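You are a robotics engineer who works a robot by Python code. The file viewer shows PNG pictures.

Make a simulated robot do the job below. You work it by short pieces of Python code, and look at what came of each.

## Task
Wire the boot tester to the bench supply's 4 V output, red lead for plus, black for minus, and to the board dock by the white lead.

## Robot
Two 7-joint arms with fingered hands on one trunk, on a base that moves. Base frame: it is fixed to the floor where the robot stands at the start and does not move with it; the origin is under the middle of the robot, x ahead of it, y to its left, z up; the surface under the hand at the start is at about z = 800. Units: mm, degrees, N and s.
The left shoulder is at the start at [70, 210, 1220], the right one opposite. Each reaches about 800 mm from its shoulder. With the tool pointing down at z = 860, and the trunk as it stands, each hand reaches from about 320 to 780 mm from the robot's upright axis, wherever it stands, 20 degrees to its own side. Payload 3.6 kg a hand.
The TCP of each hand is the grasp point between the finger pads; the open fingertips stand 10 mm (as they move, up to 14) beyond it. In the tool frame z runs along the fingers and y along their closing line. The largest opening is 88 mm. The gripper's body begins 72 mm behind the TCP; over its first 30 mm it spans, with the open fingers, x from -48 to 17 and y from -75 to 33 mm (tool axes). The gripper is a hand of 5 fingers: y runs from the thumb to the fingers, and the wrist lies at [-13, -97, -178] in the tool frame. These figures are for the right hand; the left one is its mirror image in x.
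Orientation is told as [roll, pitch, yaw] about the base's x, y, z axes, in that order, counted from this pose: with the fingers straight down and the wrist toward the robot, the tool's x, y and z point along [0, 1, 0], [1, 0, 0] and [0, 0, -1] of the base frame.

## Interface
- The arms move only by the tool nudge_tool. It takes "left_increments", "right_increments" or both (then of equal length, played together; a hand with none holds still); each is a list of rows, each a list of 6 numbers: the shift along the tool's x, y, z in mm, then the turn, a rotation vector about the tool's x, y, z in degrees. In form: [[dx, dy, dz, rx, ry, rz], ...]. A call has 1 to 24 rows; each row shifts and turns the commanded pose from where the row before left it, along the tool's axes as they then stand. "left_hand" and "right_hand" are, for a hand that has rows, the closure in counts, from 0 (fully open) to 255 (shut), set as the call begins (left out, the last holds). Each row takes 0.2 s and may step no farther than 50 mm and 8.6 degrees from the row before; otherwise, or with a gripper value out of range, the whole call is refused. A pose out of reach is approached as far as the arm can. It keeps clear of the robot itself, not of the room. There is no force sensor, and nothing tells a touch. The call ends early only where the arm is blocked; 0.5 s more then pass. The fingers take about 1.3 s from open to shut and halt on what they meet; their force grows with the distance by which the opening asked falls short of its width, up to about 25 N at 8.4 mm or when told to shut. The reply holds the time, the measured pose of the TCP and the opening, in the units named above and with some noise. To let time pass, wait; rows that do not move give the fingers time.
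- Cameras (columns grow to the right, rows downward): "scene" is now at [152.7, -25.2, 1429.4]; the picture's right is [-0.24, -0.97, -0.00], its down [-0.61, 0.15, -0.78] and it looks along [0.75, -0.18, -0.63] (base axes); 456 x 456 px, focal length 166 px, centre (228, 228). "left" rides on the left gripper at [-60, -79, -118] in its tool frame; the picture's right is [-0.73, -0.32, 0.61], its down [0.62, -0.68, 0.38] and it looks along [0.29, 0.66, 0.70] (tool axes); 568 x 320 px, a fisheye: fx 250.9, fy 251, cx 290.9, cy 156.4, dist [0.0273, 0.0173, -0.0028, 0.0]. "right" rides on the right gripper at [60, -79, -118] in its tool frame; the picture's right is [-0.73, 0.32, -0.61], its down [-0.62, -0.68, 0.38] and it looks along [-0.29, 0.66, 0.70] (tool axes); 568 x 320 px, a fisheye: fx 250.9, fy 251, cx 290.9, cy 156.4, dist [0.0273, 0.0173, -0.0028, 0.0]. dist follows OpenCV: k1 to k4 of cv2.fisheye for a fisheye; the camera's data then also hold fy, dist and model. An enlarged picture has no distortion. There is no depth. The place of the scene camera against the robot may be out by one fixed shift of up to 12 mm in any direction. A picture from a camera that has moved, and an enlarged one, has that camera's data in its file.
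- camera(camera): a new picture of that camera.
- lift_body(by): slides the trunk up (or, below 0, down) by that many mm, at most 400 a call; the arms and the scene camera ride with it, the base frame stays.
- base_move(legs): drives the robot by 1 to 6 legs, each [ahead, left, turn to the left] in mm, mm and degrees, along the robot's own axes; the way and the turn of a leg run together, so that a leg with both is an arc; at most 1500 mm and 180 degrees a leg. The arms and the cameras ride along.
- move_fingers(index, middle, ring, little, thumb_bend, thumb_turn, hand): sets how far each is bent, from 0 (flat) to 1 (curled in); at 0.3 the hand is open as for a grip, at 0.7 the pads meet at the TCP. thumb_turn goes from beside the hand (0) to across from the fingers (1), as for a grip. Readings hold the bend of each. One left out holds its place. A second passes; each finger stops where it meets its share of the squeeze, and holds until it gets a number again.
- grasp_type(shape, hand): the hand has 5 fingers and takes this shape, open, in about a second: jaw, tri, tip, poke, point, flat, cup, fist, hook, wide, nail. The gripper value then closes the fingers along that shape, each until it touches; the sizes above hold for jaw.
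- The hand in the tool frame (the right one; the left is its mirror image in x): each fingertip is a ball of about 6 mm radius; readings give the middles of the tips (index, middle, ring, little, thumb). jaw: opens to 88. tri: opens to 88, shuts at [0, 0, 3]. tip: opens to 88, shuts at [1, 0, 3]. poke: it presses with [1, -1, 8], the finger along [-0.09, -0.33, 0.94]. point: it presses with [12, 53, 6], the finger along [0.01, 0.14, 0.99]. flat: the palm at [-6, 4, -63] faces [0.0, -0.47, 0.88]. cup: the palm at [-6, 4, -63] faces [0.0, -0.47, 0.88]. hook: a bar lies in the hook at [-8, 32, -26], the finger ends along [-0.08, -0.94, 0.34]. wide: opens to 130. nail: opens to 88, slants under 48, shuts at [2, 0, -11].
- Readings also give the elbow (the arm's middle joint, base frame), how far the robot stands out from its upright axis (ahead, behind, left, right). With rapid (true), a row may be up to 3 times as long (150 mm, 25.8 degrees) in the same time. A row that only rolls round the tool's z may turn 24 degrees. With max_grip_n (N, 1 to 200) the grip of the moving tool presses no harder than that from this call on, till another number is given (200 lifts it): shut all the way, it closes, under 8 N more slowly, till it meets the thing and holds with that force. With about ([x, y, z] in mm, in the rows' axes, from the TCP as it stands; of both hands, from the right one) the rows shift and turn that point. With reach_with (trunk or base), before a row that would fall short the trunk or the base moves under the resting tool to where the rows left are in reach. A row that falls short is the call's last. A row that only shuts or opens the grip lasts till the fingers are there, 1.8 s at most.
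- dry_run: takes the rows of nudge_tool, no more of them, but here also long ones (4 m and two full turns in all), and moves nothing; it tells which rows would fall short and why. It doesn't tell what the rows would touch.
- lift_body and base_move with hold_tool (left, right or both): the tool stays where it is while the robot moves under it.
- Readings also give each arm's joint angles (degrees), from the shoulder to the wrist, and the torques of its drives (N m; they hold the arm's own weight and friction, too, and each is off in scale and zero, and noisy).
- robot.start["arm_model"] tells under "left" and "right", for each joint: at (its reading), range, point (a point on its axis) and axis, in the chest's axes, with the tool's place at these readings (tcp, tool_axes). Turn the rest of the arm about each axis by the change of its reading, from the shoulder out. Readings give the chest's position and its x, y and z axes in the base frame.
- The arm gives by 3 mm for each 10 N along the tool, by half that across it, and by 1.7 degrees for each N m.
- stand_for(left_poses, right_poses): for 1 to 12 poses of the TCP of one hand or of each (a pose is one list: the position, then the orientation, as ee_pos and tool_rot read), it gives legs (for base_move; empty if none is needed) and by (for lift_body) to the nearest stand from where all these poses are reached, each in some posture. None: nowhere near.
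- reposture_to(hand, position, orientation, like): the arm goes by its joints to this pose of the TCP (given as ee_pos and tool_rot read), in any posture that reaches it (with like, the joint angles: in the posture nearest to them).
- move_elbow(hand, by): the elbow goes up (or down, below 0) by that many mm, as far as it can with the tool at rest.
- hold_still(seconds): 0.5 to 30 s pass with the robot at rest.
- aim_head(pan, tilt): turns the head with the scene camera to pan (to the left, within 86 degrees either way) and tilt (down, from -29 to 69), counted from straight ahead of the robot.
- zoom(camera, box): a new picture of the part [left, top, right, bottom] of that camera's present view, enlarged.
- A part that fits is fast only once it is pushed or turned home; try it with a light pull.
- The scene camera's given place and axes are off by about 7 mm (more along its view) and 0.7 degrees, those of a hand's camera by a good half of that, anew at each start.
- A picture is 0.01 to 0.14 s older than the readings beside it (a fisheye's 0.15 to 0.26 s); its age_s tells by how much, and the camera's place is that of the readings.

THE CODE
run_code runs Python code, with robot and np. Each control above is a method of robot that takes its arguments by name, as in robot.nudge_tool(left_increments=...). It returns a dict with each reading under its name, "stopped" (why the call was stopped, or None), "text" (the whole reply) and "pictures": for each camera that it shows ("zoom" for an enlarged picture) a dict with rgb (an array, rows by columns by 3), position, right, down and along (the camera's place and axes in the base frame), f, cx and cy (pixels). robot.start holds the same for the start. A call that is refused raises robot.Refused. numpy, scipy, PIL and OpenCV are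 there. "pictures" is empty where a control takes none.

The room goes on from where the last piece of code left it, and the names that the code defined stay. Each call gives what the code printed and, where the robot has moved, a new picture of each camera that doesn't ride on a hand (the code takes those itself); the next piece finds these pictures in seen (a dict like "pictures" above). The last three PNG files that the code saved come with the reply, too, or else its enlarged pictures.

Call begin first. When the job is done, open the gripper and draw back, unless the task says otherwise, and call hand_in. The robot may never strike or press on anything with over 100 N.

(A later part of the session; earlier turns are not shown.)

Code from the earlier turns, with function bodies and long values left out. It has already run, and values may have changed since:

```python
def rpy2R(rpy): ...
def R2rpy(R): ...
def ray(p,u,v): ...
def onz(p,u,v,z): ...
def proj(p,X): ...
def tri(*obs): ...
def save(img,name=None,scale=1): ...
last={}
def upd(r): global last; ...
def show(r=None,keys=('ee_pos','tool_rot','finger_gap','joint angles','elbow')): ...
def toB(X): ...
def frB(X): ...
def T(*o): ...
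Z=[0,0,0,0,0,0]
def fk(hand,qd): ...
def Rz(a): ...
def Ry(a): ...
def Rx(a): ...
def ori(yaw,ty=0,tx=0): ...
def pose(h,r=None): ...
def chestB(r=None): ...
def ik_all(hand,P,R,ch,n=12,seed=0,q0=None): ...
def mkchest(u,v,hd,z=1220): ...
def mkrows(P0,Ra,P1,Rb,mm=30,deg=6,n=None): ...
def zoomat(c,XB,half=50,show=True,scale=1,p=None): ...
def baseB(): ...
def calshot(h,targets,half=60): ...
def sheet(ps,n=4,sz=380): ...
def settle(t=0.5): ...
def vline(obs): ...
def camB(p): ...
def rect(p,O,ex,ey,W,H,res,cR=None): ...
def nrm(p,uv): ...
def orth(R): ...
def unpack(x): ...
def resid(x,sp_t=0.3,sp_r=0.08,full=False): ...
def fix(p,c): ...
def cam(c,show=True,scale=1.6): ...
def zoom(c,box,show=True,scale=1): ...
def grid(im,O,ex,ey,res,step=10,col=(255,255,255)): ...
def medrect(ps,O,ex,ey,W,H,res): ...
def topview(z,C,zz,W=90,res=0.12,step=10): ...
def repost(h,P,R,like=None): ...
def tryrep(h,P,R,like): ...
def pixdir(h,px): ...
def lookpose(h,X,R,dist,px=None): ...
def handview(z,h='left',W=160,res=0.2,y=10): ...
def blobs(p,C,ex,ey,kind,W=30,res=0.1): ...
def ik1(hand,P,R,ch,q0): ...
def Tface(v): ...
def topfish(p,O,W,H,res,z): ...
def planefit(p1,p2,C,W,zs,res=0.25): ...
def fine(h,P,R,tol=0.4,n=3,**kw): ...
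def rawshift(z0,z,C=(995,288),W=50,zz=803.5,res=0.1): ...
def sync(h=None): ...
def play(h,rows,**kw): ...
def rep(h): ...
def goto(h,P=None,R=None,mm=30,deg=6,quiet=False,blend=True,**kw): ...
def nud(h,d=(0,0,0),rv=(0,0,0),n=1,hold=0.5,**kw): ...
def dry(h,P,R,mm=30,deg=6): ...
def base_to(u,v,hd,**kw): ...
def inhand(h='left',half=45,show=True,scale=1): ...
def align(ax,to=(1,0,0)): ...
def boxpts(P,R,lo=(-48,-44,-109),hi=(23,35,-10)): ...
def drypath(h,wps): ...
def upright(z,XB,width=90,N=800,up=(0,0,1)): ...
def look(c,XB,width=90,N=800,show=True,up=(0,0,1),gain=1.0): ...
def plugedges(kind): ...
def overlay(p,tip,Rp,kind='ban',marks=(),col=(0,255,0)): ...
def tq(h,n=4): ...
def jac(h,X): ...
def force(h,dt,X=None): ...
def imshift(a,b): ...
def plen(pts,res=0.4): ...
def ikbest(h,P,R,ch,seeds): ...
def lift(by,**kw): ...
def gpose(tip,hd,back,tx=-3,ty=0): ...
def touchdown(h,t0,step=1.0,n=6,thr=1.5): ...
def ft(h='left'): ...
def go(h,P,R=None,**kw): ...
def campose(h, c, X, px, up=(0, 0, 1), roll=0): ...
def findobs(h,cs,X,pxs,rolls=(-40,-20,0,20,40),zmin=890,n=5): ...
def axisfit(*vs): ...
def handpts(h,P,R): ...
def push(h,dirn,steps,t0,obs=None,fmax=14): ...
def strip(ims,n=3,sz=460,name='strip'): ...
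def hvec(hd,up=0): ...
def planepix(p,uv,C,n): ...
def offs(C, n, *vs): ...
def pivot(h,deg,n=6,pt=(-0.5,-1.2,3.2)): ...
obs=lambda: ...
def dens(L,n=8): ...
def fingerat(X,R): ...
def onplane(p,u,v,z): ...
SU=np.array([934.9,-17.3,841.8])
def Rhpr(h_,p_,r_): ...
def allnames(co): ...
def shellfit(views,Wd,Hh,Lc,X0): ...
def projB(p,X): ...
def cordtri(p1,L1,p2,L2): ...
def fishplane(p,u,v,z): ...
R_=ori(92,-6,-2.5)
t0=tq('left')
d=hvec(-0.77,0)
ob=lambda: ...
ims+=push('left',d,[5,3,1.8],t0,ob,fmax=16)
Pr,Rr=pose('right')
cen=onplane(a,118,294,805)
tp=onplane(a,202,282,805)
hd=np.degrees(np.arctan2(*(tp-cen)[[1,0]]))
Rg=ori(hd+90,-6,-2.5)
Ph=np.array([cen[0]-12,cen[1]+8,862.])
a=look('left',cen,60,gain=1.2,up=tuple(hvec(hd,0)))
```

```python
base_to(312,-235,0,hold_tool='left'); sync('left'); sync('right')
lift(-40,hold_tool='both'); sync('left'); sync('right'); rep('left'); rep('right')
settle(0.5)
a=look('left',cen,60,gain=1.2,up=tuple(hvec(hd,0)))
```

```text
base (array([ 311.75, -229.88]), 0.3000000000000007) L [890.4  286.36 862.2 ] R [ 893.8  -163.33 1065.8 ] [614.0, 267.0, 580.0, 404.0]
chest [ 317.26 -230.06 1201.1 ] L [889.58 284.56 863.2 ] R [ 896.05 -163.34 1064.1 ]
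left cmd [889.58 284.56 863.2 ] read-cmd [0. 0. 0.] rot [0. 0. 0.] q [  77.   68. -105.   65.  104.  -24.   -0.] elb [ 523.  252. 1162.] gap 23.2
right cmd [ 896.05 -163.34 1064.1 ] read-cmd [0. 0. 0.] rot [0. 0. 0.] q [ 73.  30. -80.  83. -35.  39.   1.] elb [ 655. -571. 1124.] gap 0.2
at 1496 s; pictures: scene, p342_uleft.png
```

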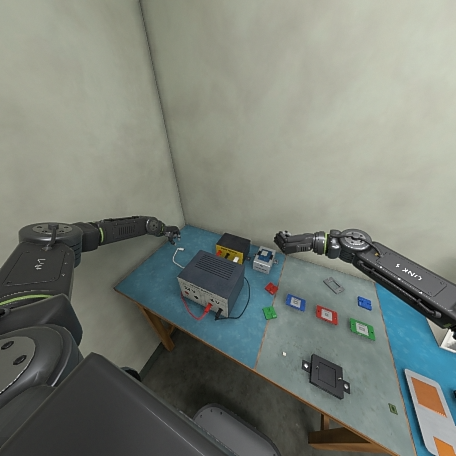

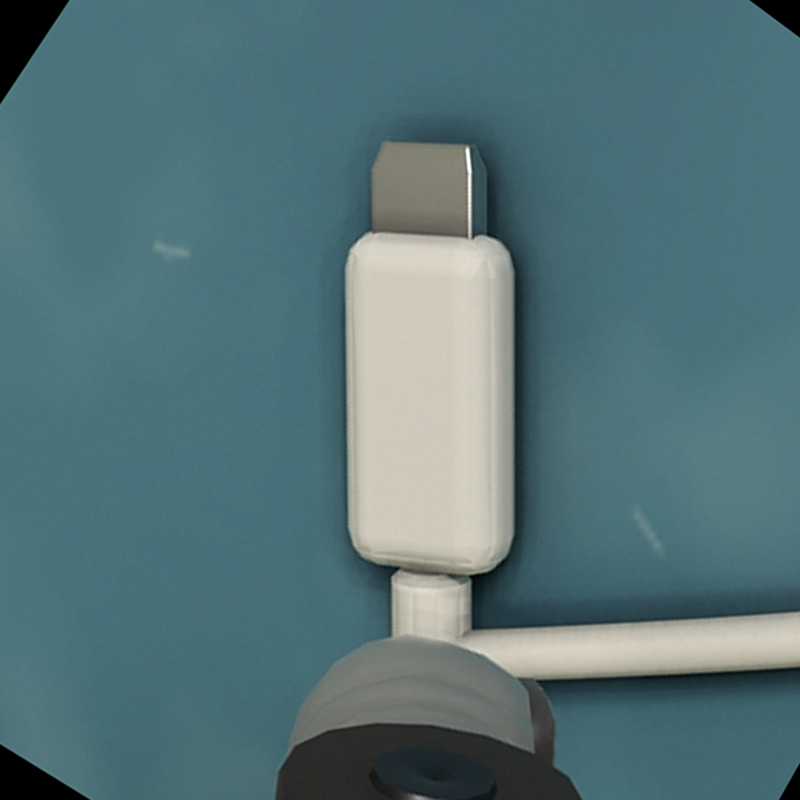

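```python
fl,fr,rl,rr_=[onplane(a,*q,805.0) for q in [(346,265),(515,270),(348,535),(514,540)]]
axv=(fl+fr-rl-rr_); axv/=np.linalg.norm(axv); hd=np.degrees(np.arctan2(axv[1],axv[0])); print(hd)
tipC=onplane(a,430,143,805.0); cen=(fl+fr+rl+rr_)/4; print(tipC,cen,(tipC-cen)@axv)
pin=cen-2.5*axv
Rg=ori(hd+90,-6,-2.5); off=Rg@np.array([-0.5,-0.7,3.2])
Pg=np.array([pin[0]-off[0],pin[1]-off[1],812.]); print(Pg)
go('left',Pg+np.array([0,0,25]),Rg,mm=10)
go('left',Pg+np.array([0,0,3]),Rg,mm=5)
settle(0.5)
t0=tq('left')
touchdown('left',t0,1.0,7,thr=2.5)
P,R=pose('left'); rep('left')
a=look('left',P+5*axv+np.array([0,0,-4]),60,gain=1.3)
```

```text
-82.3826144541041
[901.17 259.27 805.  ] [898.69 278.57 805.  ] 19.458358173364132
[898.8  281.95 812.  ]
left cmd [898.8  281.95 837.  ] read-cmd [ 0.21 -0.06 -1.1 ] rot [-0.19 -0.04 -0.29] q [  72.   64. -102.   58.  110.  -22.   -6.] elb [ 533.  239. 1145.] gap 23.2
left cmd [898.8  281.95 815.  ] read-cmd [ 0.71  2.05 -1.1 ] rot [0.38 0.24 0.24] q [  68.   62. -100.   55.  112.  -20.   -8.] elb [ 542.  237. 1130.] gap 23.2
cmd z 814.0 read 813.3 F [-0.08 -0.25  0.31] [[-0.2, 18.1, 4.1], [7.4, -2.8, -40.1], [-0.3, -17.4, 1.7]]
cmd z 813.0 read 812.7 F [-0.1  -0.12 -0.28] [[-0.2, 18.1, 4.1], [7.4, -2.8, -40.1], [-0.3, -17.4, 1.7]]
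cmd z 812.0 read 811.9 F [ 0.2  -0.44 -0.03] [[-0.2, 18.1, 4.1], [7.4, -2.8, -40.1], [-0.3, -17.4, 1.7]]
cmd z 811.0 read 810.9 F [ 0.24 -0.2  -0.5 ] [[-0.2, 18.1, 4.1], [7.4, -2.8, -40.1], [-0.3, -17.4, 1.7]]
cmd z 810.0 read 810.3 F [-0.51 -0.76 -2.06] [[-0.2, 18.1, 4.1], [7.4, -2.8, -40.1], [-0.1, -18.0, 2.4]]
cmd z 809.0 read 811.9 F [-0.78 -0.32 -3.77] [[-0.2, 18.1, 4.1], [7.4, -2.8, -40.1], [0.2, -17.8, 2.9]]
left cmd [898.8  281.95 809.  ] read-cmd [1.92 2.5  2.9 ] rot [0.28 0.23 0.33] q [ 67.  61. -99.  54. 113. -21. -10.] elb [ 542.  230. 1128.] gap 21.6
at 1510 s; pictures: scene, p343_uleft.png
```

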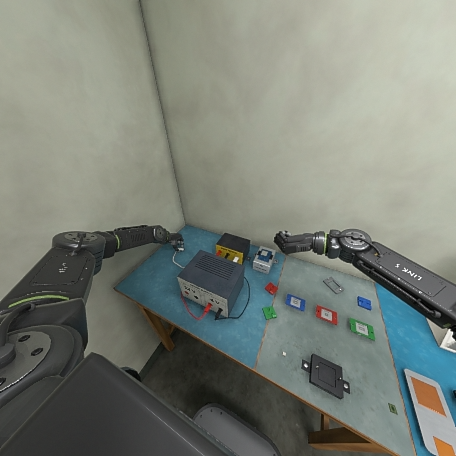

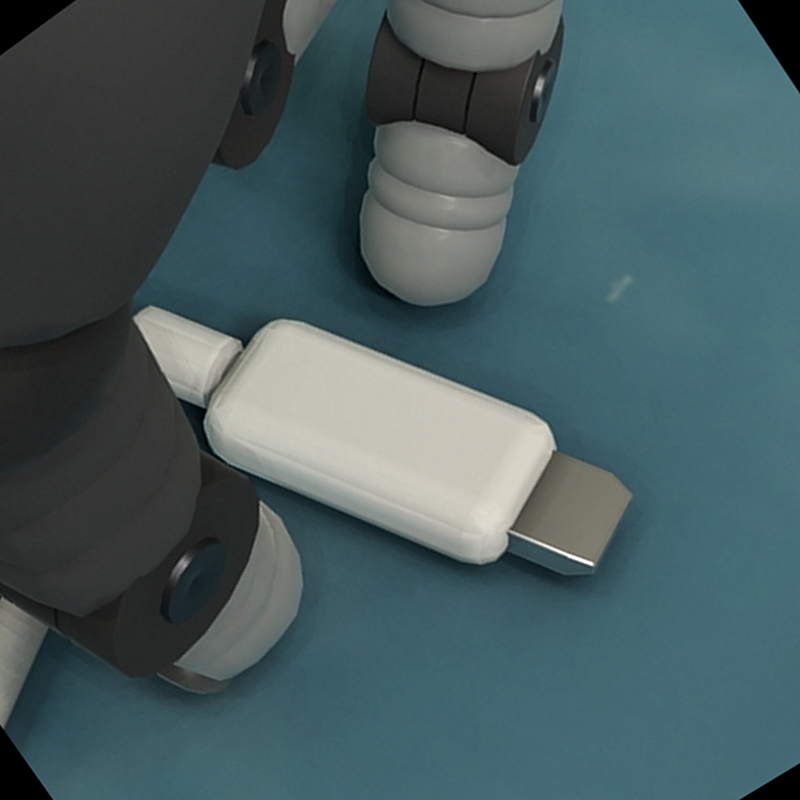

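```python
play('left',[Z]*6,left_hand=255,max_grip_n=6)
settle(0.5); print(ft())
lk=lambda: look('left',pose('left')[0]+5*axv+np.array([0,0,-4]),60,gain=1.3,show=False)['rgb']
i1=lk()
play('left',[Z]*3,left_hand=255,max_grip_n=14)
settle(0.5); print(ft())
i2=lk()
go('left',Pg+np.array([0,0,8]),Rg,mm=2)
settle(0.5); print(ft())
i3=lk()
strip([i1,i2,i3],n=2,sz=560)
```

```text
([[-0.7, 7.2, 2.9], [7.7, -2.2, -48.9], [-0.1, -13.5, 2.6]], 4.5)
([[-1.2, 6.7, 4.0], [7.7, -2.2, -48.9], [0.1, -13.2, 3.0]], 3.7)
left cmd [898.8  281.95 820.  ] read-cmd [ 0.16  3.23 -0.6 ] rot [0.38 0.24 0.04] q [  69.   62. -100.   56.  110.  -21.   -7.] elb [ 542.  236. 1136.] gap 2.3
([[-1.0, 4.6, 3.2], [7.7, -2.2, -48.9], [-2.0, -8.5, 1.7]], 2.8)
at 1516 s; pictures: scene, p344_strip.png
```

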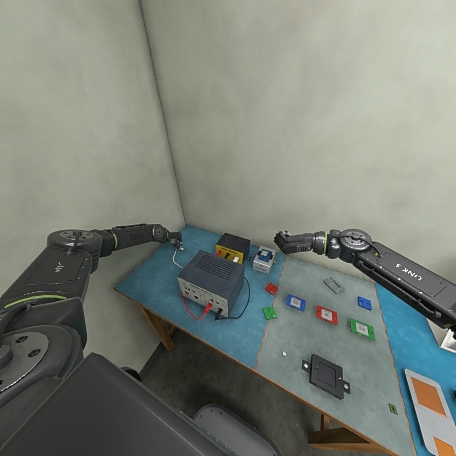

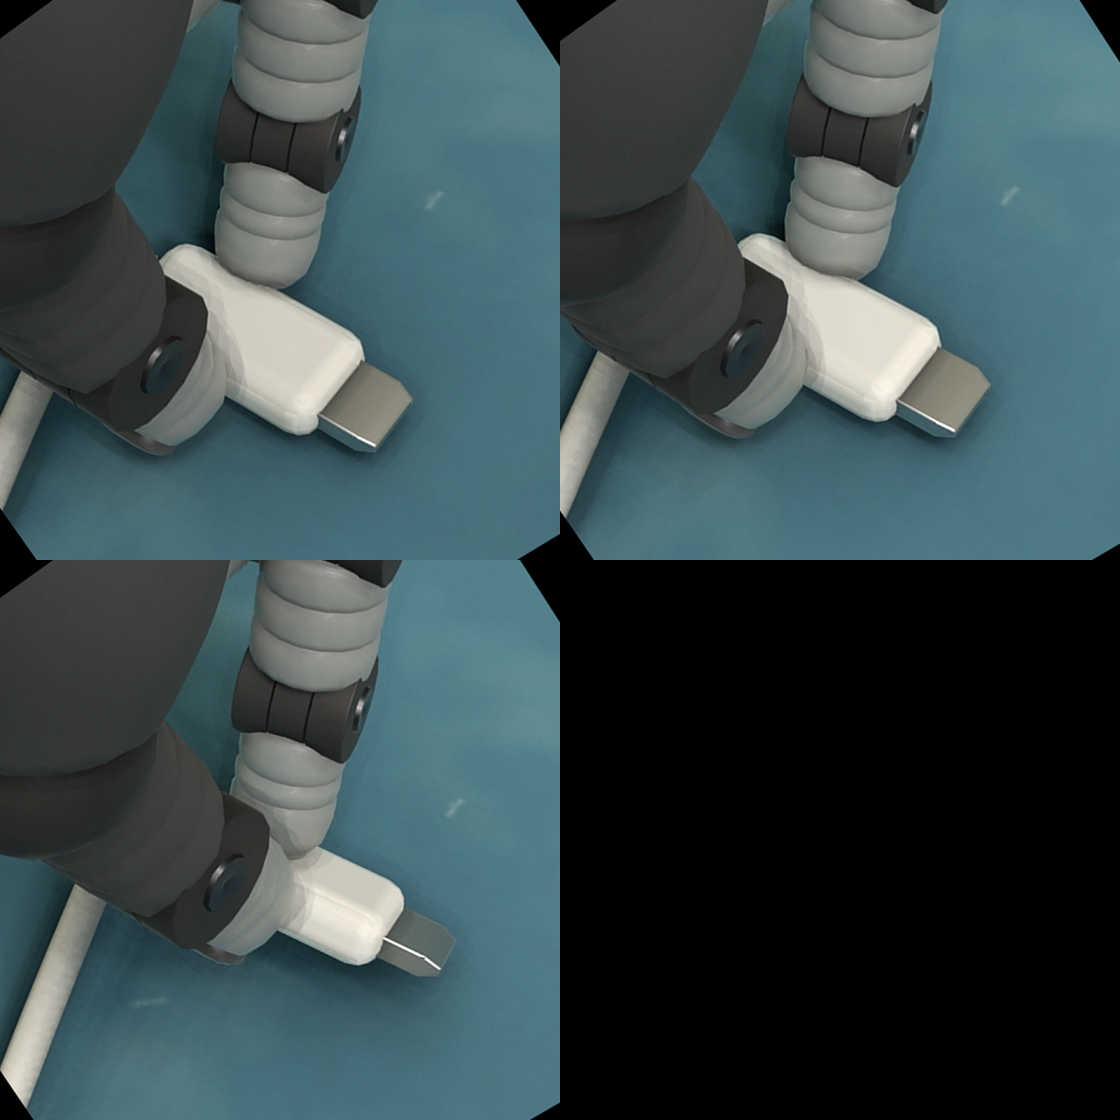

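```python
go('left',Pg+np.array([0,0,2]),Rg,mm=2)
play('left',[Z]*5,left_hand=190,max_grip_n=6)
settle(0.5)
go('left',Pg+np.array([-10,6,48]),Rg,mm=8)
upd(robot.grasp_type(shape='nail',hand='left')); print(last['left_fingertips'],last['left_finger_gap'],last['left_bend'])
for cl in (130,160,185,205,225,255,160):
    play('left',[Z]*4,left_hand=cl); settle(0.5); print(cl,last['left_fingertips'],last['left_finger_gap'])
a=look('left',cen,60,gain=1.2,up=tuple(hvec(hd,0)))
```

```text
left cmd [898.8  281.95 814.  ] read-cmd [-0.85  3.92  0.7 ] rot [0.29 0.13 0.13] q [  68.   61. -100.   55.  111.  -21.   -8.] elb [ 543.  235. 1128.] gap 2.8
left cmd [888.8  287.95 860.  ] read-cmd [-0.23  1.03 -0.2 ] rot [0.39 0.14 0.14] q [  75.   68. -102.   64.  102.  -24.    1.] elb [ 519.  253. 1157.] gap 21.6
[[0.4, 48.8, 2.3], [6.7, -2.7, -40.1], [21.7, -6.4, -45.2], [30.7, -7.6, -51.4], [0.0, -49.0, 2.8]] 82.8 [0.31, 0.93, 0.95, 0.96, 0.33, 0.98]
130 [[-1.2, 27.4, -10.6], [6.8, -2.9, -38.9], [21.7, -6.4, -45.2], [30.7, -7.6, -51.4], [-0.1, -27.5, -11.0]] 42.5
160 [[-1.2, 23.3, -10.8], [6.1, -3.3, -39.6], [21.7, -6.4, -45.2], [30.6, -6.1, -51.8], [-0.8, -23.2, -10.5]] 33.4
185 [[-1.4, 19.1, -10.4], [7.3, -3.4, -39.8], [21.7, -6.4, -45.2], [30.5, -7.1, -50.6], [-0.8, -18.1, -11.5]] 24.8
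205 [[-2.4, 15.6, -10.1], [6.2, -2.9, -40.2], [21.7, -6.4, -45.2], [30.9, -7.8, -51.7], [-1.3, -15.2, -12.1]] 17.7
225 [[-2.8, 10.7, -9.8], [6.8, -2.5, -39.9], [21.7, -6.4, -45.2], [30.3, -6.5, -52.8], [-1.8, -10.9, -12.6]] 9.2
255 [[-3.9, 3.2, -10.0], [7.9, -1.6, -49.2], [21.1, -5.4, -53.8], [30.8, -5.0, -58.2], [-2.5, -5.5, -12.2]] 0.0
160 [[-1.2, 22.0, -9.5], [6.2, -3.2, -39.3], [20.7, -6.6, -46.2], [29.2, -6.5, -51.9], [-0.1, -23.2, -11.8]] 32.5
at 1537 s; pictures: scene, p345_uleft.png
```

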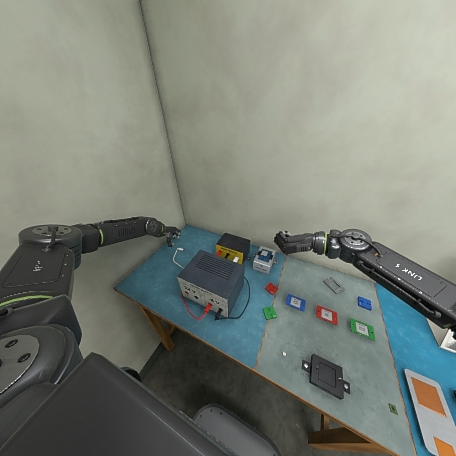

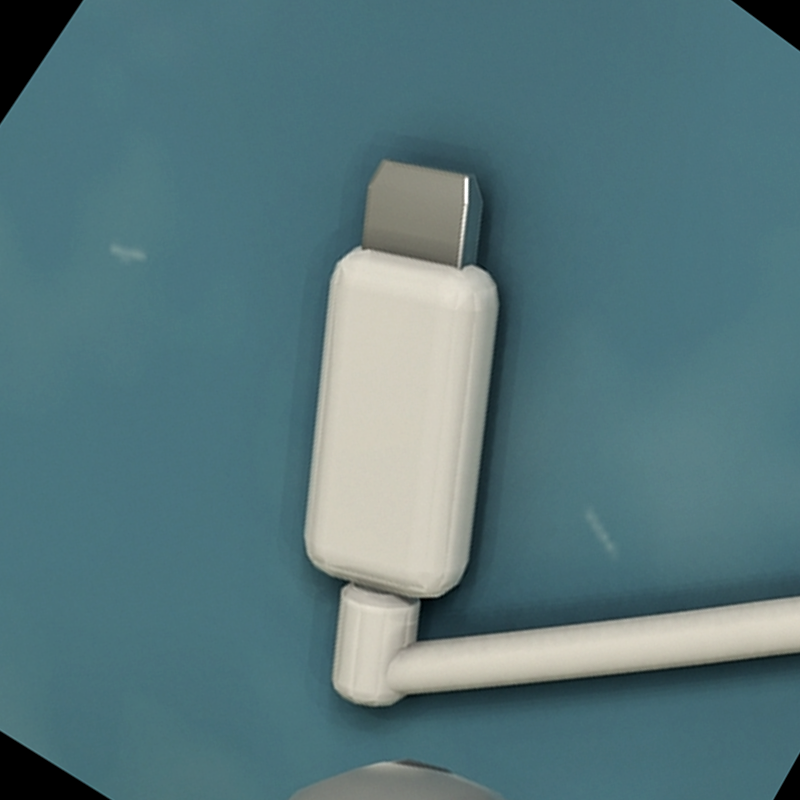

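```python
fl,fr,rl,rr_=[onplane(a,*q,805.0) for q in [(331,282),(498,302),(304,542),(468,566)]]
axv=(fl+fr-rl-rr_); axv/=np.linalg.norm(axv); hd=np.degrees(np.arctan2(axv[1],axv[0])); print(hd)
tipC=onplane(a,427,167,805.0); cen=(fl+fr+rl+rr_)/4; print(tipC,cen,(tipC-cen)@axv)
play('left',[Z]*3,left_hand=190); settle(0.5); print(ft())
pin=cen-2.0*axv
Rg=ori(hd+90,0,-2.5); off=Rg@np.array([-1.5,0.2,-11])
Pg=np.array([pin[0]-off[0],pin[1]-off[1],803.]); print(Pg)
go('left',Pg+np.array([0,0,25]),Rg,mm=10)
go('left',Pg,Rg,mm=5)
settle(0.5)
t0=tq('left')
touchdown('left',t0,1.0,9,thr=2.0)
P,R=pose('left'); rep('left')
lkN=lambda w_=60: look('left',pose('left')[0]+pose('left')[1]@np.array([-6.5,0,-9]),w_,gain=1.3,show=False)
a=lkN(); save(a['rgb'])
```

```text
-89.18396047941876
[898.8  260.84 805.  ] [898.54 280.44 805.  ] 19.60136555769
([[-1.2, 17.6, -10.8], [6.8, -3.2, -39.0], [-1.3, -18.1, -11.1]], 22.9)
[898.77 283.95 803.  ]
left cmd [898.77 283.95 828.  ] read-cmd [ 0.55  0.84 -1.5 ] rot [ 0.1   0.   -0.11] q [  72.   63. -103.   58.  109.  -22.  -13.] elb [ 538.  240. 1139.] gap 22.9
left cmd [898.77 283.95 803.  ] read-cmd [ 0.26  2.76 -1.2 ] rot [ 0.   -0.   -0.12] q [ 66.  60. -99.  53. 113. -20. -19.] elb [ 546.  232. 1123.] gap 22.9
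cmd z 802.0 read 801.7 F [ 0.11  0.11 -0.47] [[-1.2, 17.6, -10.8], [6.8, -3.2, -39.0], [-1.3, -18.1, -11.1]]
cmd z 801.0 read 801.2 F [ 0.17 -0.25 -0.01] [[-1.2, 17.6, -10.8], [6.8, -3.2, -39.0], [-1.3, -18.1, -11.1]]
cmd z 800.0 read 800.6 F [-0.03 -0.25  0.11] [[-1.2, 17.6, -10.8], [6.8, -3.2, -39.0], [-1.3, -18.1, -11.1]]
cmd z 799.0 read 797.8 F [-0.16  0.24  0.57] [[-1.2, 17.6, -10.8], [6.8, -3.2, -39.0], [-1.3, -18.1, -11.1]]
cmd z 798.0 read 797.6 F [-0.28  0.02  0.1 ] [[-1.2, 17.6, -10.8], [6.8, -3.2, -39.0], [-1.3, -18.1, -11.1]]
cmd z 797.0 read 797.0 F [ 0.28  0.17 -0.99] [[-1.2, 17.6, -10.8], [6.8, -3.2, -39.0], [-1.3, -18.1, -11.1]]
cmd z 796.0 read 796.2 F [-0.16 -0.17 -0.35] [[-1.2, 17.6, -10.8], [6.8, -3.2, -39.0], [-2.3, -18.3, -10.0]]
cmd z 795.0 read 795.5 F [ 0.12 -0.89 -1.87] [[-1.2, 17.6, -10.8], [6.8, -3.2, -39.0], [-0.6, -17.9, -12.0]]
cmd z 794.0 read 795.7 F [-0.85 -1.67 -1.67] [[-1.2, 17.6, -10.8], [6.8, -3.2, -39.0], [-2.2, -18.0, -12.1]]
left cmd [898.77 283.95 794.  ] read-cmd [0.5  0.39 1.7 ] rot [ 0.1   0.1  -0.21] q [ 65.  59. -98.  52. 114. -20. -20.] elb [ 550.  226. 1119.] gap 22.8
at 1558 s; pictures: scene, p346_.png
```

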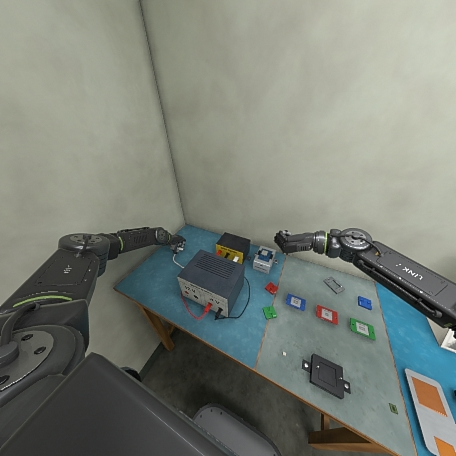

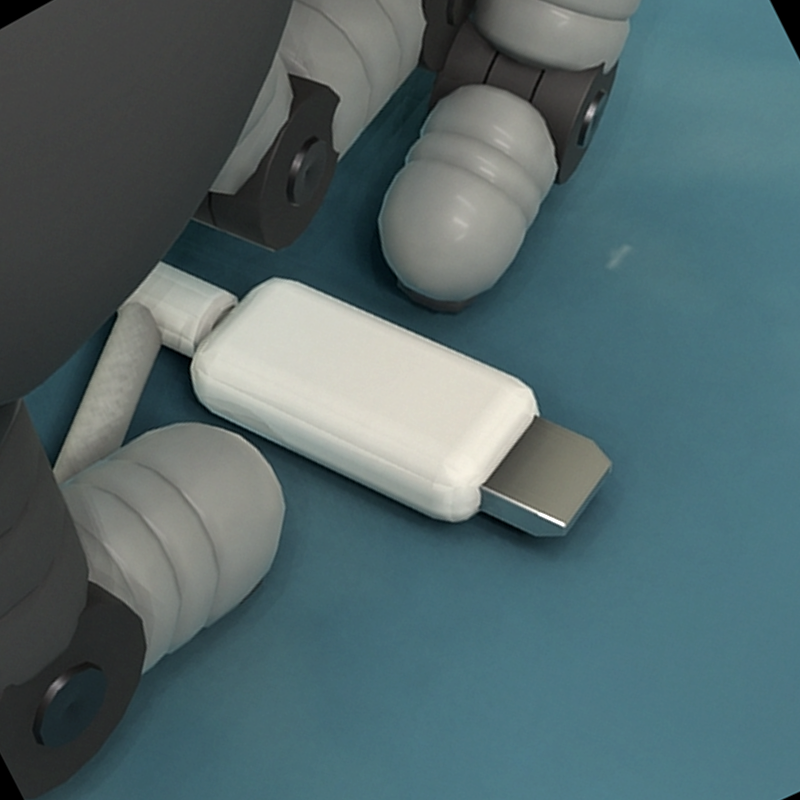

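```python
play('left',[Z]*6,left_hand=255,max_grip_n=5)
settle(0.6); print(ft())
i1=lkN()['rgb']
nud('left',(0,0,9),n=2)
settle(0.5); print(ft())
i2=lkN()['rgb']
strip([i1,i2],n=2,sz=600)
```

```text
([[-4.3, 8.8, -9.6], [7.1, -2.3, -48.6], [-2.4, -13.2, -12.3]], 8.4)
([[-4.2, 7.9, -10.0], [7.1, -2.3, -48.6], [-2.6, -13.0, -10.5]], 7.5)
at 1563 s; pictures: scene, p347_strip.png
```

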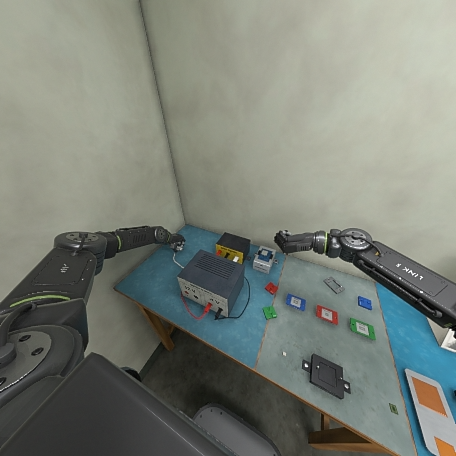

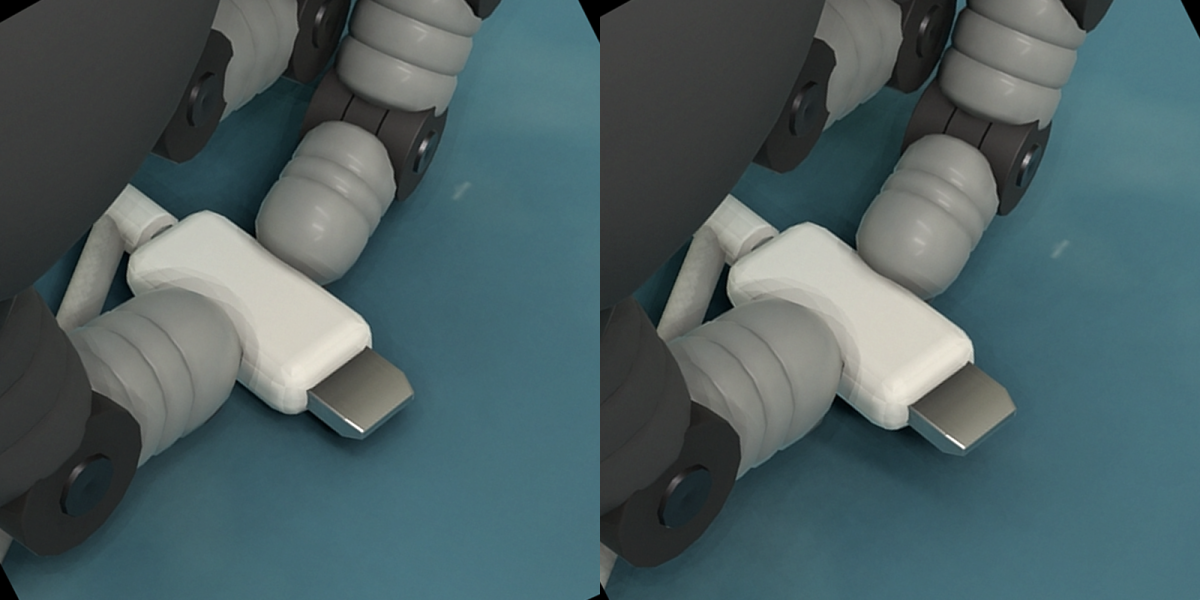

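```python
ims=[]
for g_ in (9,13,17):
    play('left',[Z]*3,left_hand=255,max_grip_n=g_)
    settle(0.8); print(g_,ft())
    ims.append(lkN()['rgb'])
P,R=pose('left')
b=look('right',P+np.array([0,0,10]),70,gain=1.4,show=False)
strip(ims+[b['rgb']],n=2,sz=560)
```

```text
9 ([[-3.9, 6.7, -10.6], [7.3, -1.8, -48.9], [-2.7, -13.0, -11.5]], 6.2)
13 ([[-2.8, 7.3, -10.2], [7.3, -1.8, -48.9], [-2.7, -13.0, -11.5]], 6.3)
17 ([[-2.8, 7.3, -10.2], [7.3, -1.8, -48.9], [-0.2, -11.9, -12.3]], 5.6)
at 1567 s; pictures: scene, p348_strip.png
```

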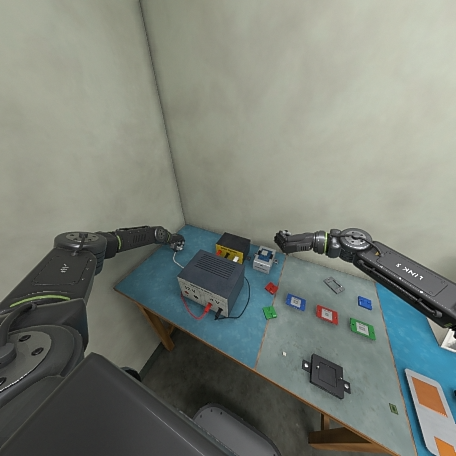

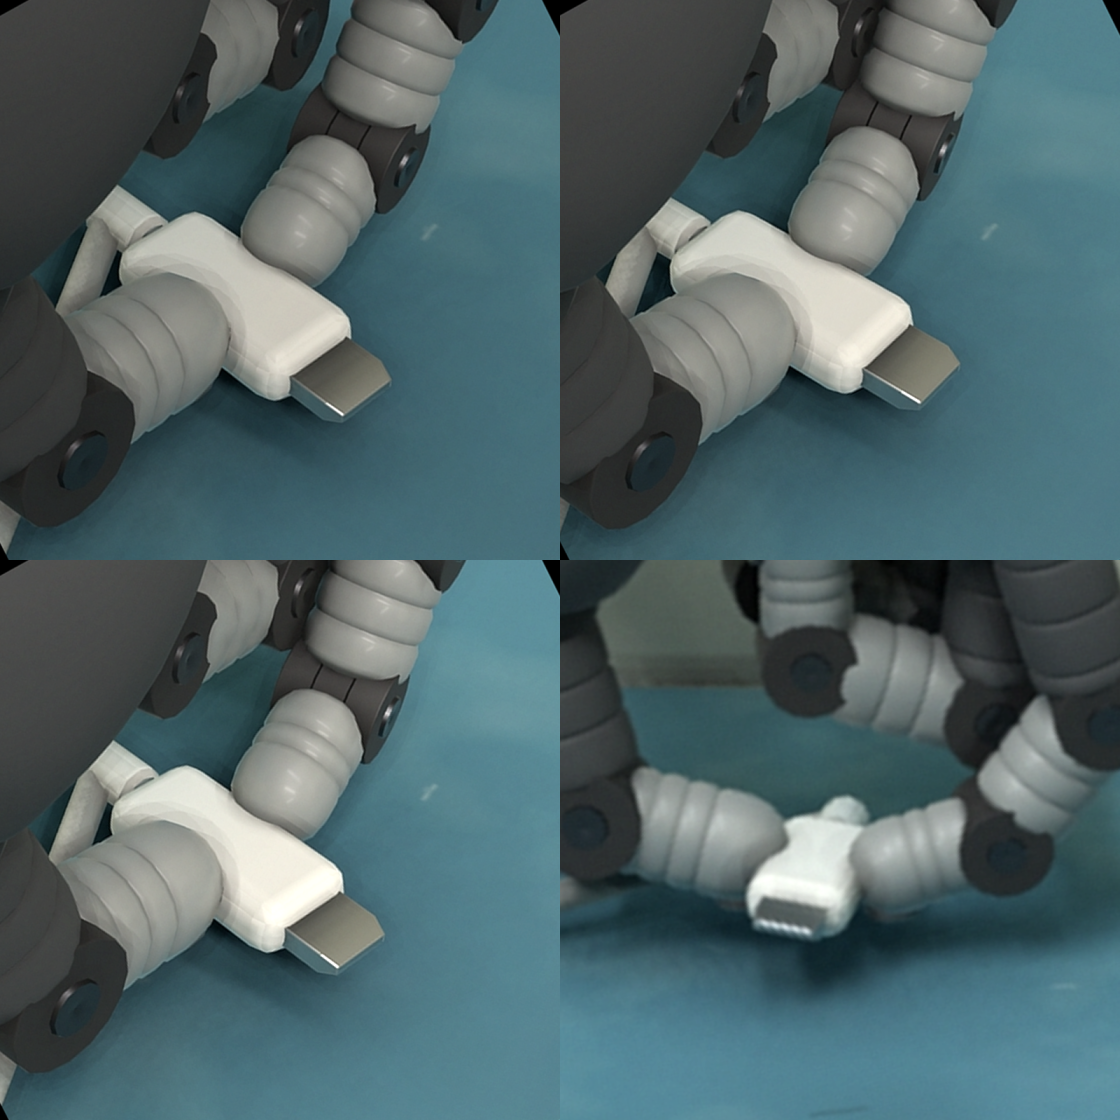

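```python
play('left',[Z]*2,left_hand=255,max_grip_n=15)
Pr,Rr=pose('right')
go('right',Pr+np.array([0,-120,0]),Rr,mm=25)
go('left',np.array([898,275,835.]),ori(15,0,-2.5),mm=6,deg=3)
lift(30,hold_tool='both'); sync('left'); sync('right')
go('left',np.array([900,230,865.]),ori(55,0,-2.5),mm=8,deg=5)
base_to(312,-330,0,hold_tool='both'); sync('left'); sync('right')
R_=ori(92,0,-2.5)
go('left',np.array([903,165,880.]),R_,mm=8,deg=5)
settle(0.6); print(ft())
a=lkN(); save(a['rgb'])
b=look('right',np.array([880,110,850.]),220,gain=1.2)
z=look('scene',np.array([830,160,830.]),280,gain=1.2)
```

```text
right cmd [ 895.05 -282.97 1065.  ] read-cmd [-3.1  -1.05  1.5 ] rot [-0.06 -0.08 -0.2 ] q [ 70.  45. -74.  86. -31.  51.  -4.] elb [ 607. -638. 1123.] gap 0.2
left cmd [898. 275. 835.] read-cmd [0.56 0.1  0.6 ] rot [-0.25  0.14  0.29] q [  84.   62. -120.   67.   71.  -21.   43.] elb [ 543.  241. 1166.] gap 5.7
chest [ 317.34 -228.86 1227.1 ] L [899.11 276.48 833.8 ] R [ 892.59 -283.46 1066.3 ]
left cmd [900. 230. 865.] read-cmd [-1.64 -0.34  1.2 ] rot [ 0.09  0.3  -0.19] q [  79.   55. -109.   75.   45.  -60.   99.] elb [ 579.  216. 1181.] gap 5.1
base (array([ 309.49, -333.21]), -0.3000000000000007) L [901.09 231.21 864.4 ] R [ 893.7  -283.26 1065.8 ] [619.0, 267.0, 605.0, 420.0]
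left cmd [903. 165. 880.] read-cmd [ 0.17 -1.02  0.6 ] rot [-0.01  0.3   0.01] q [  79.   43. -107.   51.   60.  -78.  113.] elb [ 623.   66. 1174.] gap 5.7
([[-2.5, 6.8, -10.0], [7.3, -1.8, -48.9], [-0.6, -13.0, -11.4]], 5.7)
at 1582 s; pictures: scene, p349_.png, p350_uright.png, p351_uscene.png
```

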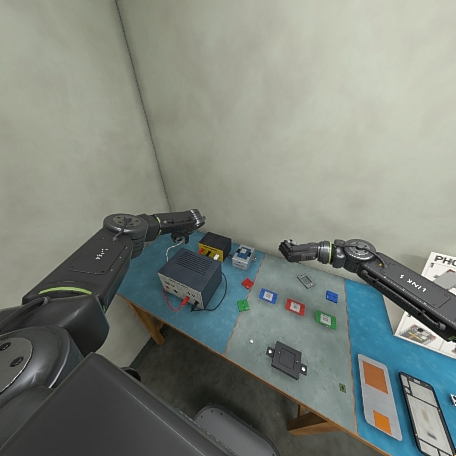

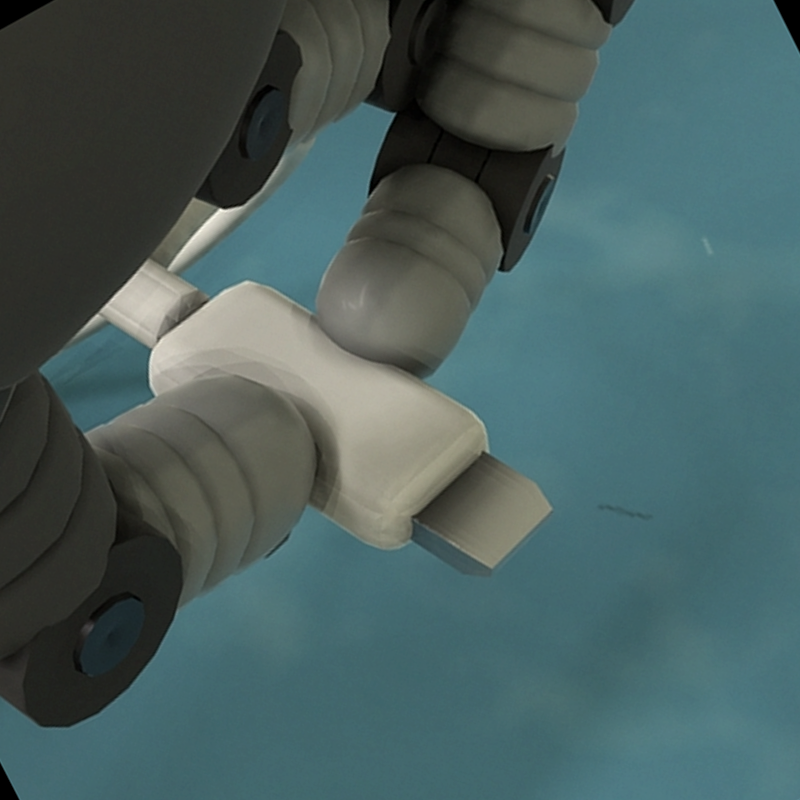

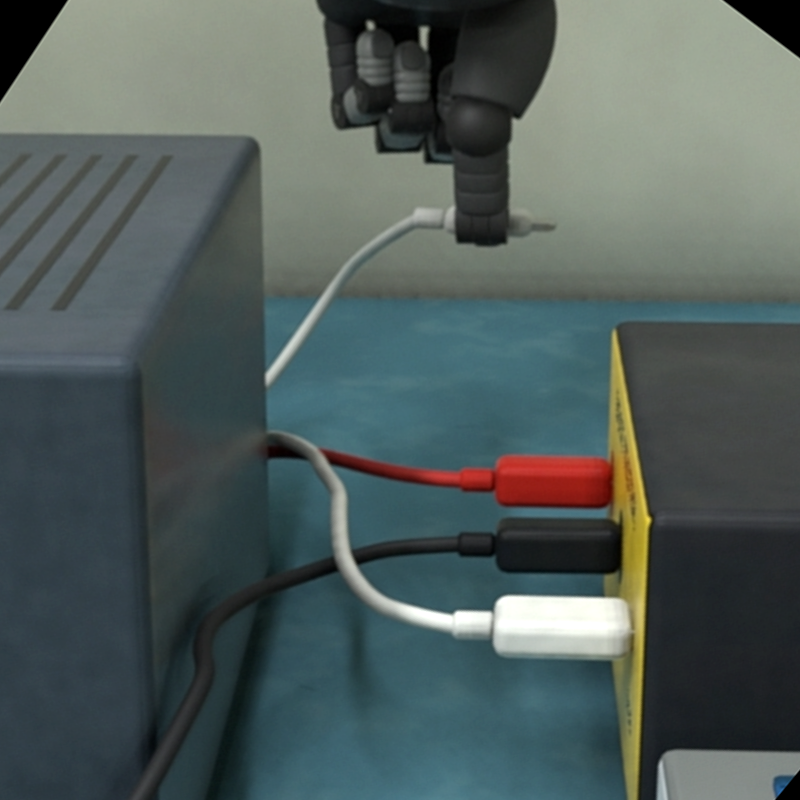

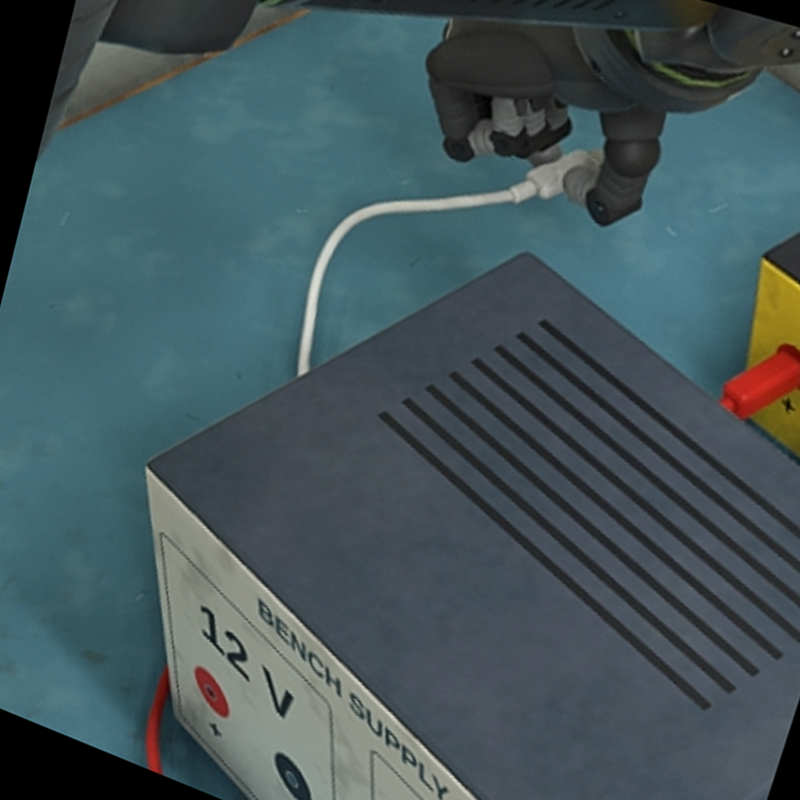

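```python
t0=tq('left')
go('left',np.array([903,90,882.]),R_,mm=7)
base_to(310,-460,0,hold_tool='left'); sync('left'); sync('right')
i1=look('right',np.array([880,80,860.]),220,gain=1.2,show=False)['rgb']
go('left',np.array([903,10,882.]),R_,mm=6)
settle(0.5); print(ft())
i2=look('right',np.array([880,60,860.]),220,gain=1.2,show=False)['rgb']
strip([i1,i2],n=2,sz=600)
pl=cam('left'); save(pl['rgb'],'l',2)
```

```text
left cmd [903.  90. 882.] read-cmd [-1.84 -2.04  1.  ] rot [0.09 0.3  0.01] q [  89.   37. -125.   62.   71.  -79.  126.] elb [ 643.   46. 1203.] gap 5.4
base (array([ 313.32, -457.66]), -0.10000000000000142) L [900.94  89.7  881.3 ] R [ 892.55 -409.56 1065.4 ] [669.0, 267.0, 589.0, 421.0]
left cmd [903.  10. 882.] read-cmd [1.97 0.39 1.8 ] rot [ 0.3  -0.09 -0.1 ] q [  86.   40. -119.   56.   67.  -77.  120.] elb [ 631.  -68. 1189.] gap 5.5
([[-3.5, 7.3, -10.3], [7.3, -1.8, -48.9], [-0.9, -11.7, -12.5]], 5.5)
at 1594 s; pictures: scene, p352_strip.png, p353_left.png, p354_l.png
```

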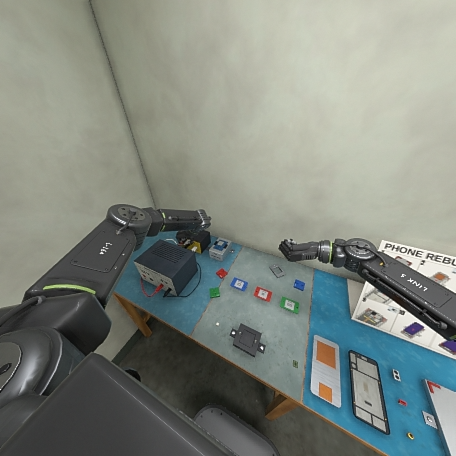

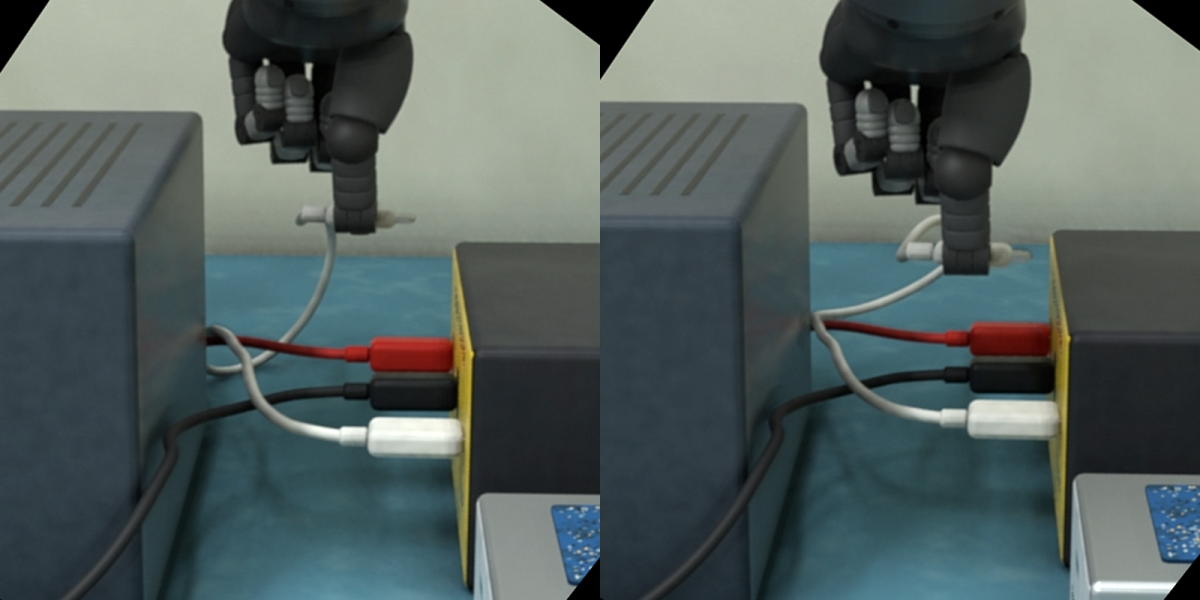

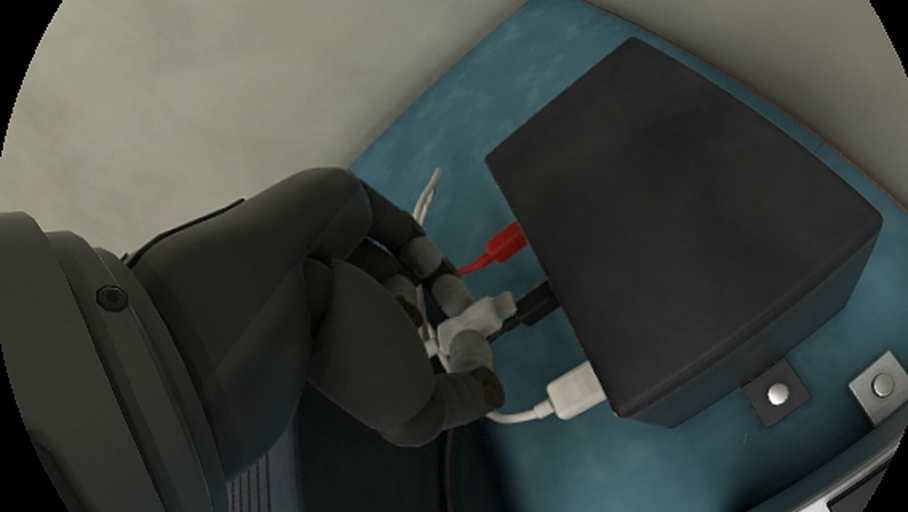

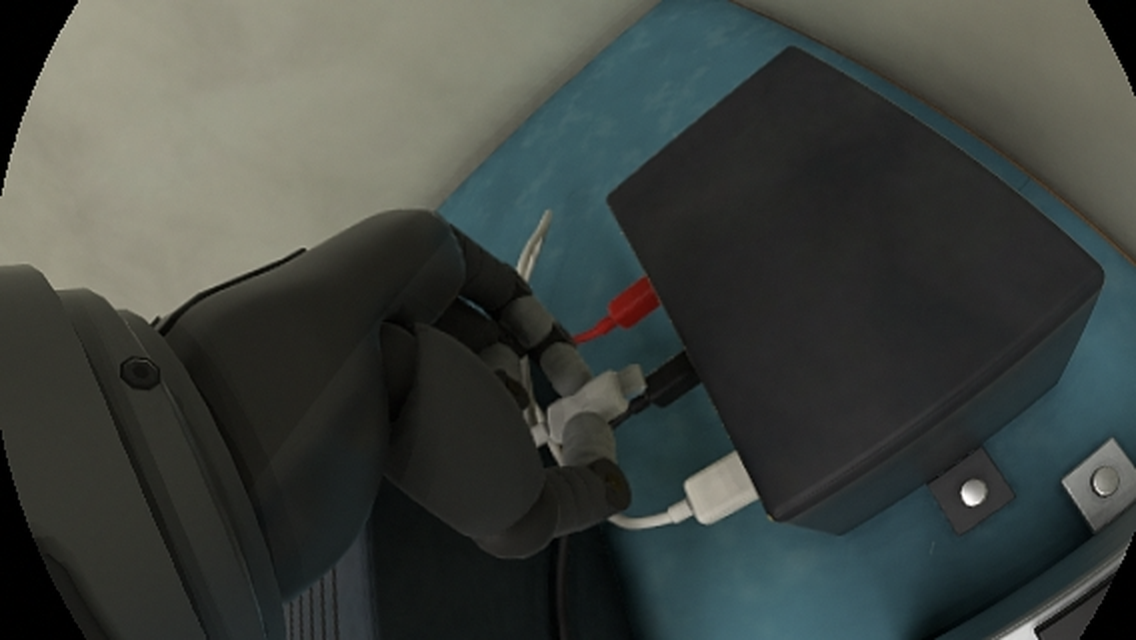

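```python
go('left',np.array([903,-60,878.]),R_,mm=6)
base_to(310,-590,0,hold_tool='left'); sync('left'); sync('right')
i1=look('right',np.array([880,0,860.]),220,gain=1.2,show=False)['rgb']
SD=np.array([933.3,-130.3,841.8])
go('left',np.array([903,-126,860.]),R_,mm=6)
go('left',np.array([903,-126,832.]),R_,mm=5)
Xs=SD+np.array([-8,0,0])
obsL=campose('right',np.array([890,-520,940.]),Xs,(200,130),roll=-110)
obsH=campose('right',np.array([878,-525,1130.]),Xs,(200,130),roll=-90)
go('right',obsL[0],obsL[1],mm=25)
settle(0.7); print(ft())
i2=look('right',np.array([885,-60,850.]),200,gain=1.2,show=False)['rgb']
strip([i1,i2],n=2,sz=600)
a=look('left',SD+np.array([-14,0,0]),36,gain=1.3); b=look('right',SD+np.array([-10,0,0]),36,gain=1.1)
```

```text
left cmd [903. -60. 878.] read-cmd [-0.31 -0.61  2.  ] rot [ 0.3  -0.09 -0.1 ] q [  88.   35. -124.   63.   70.  -80.  130.] elb [ 650.  -90. 1205.] gap 5.5
base (array([ 311.77, -588.59]), -0.3000000000000007) L [905.12 -62.26 877.7 ] R [ 892.26 -541.84 1065.3 ] [674.0, 267.0, 571.0, 421.0]
left cmd [ 903. -126.  860.] read-cmd [-0.67 -0.19  2.5 ] rot [ 0.1 -0.1 -0. ] q [  83.   38. -122.   53.   69.  -74.  120.] elb [ 636. -211. 1177.] gap 5.5
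left cmd [ 903. -126.  832.] read-cmd [-0.79 -0.13  0.5 ] rot [ 0.1 -0.1 -0. ] q [  79.   36. -121.   48.   69.  -71.  120.] elb [ 640. -222. 1162.] gap 5.5
right cmd [ 887.21 -368.68  969.32] read-cmd [-0.17  2.43  0.58] rot [ 0.25  0.19 -0.09] q [ 60.   0. -78.  53. -38.  35. -15.] elb [ 649. -774. 1076.] gap 0.2
([[-3.5, 7.3, -10.3], [7.3, -1.8, -48.9], [1.5, -11.3, -11.7]], 5.4)
at 1609 s; pictures: scene, p355_strip.png, p356_uleft.png, p357_uright.png
```

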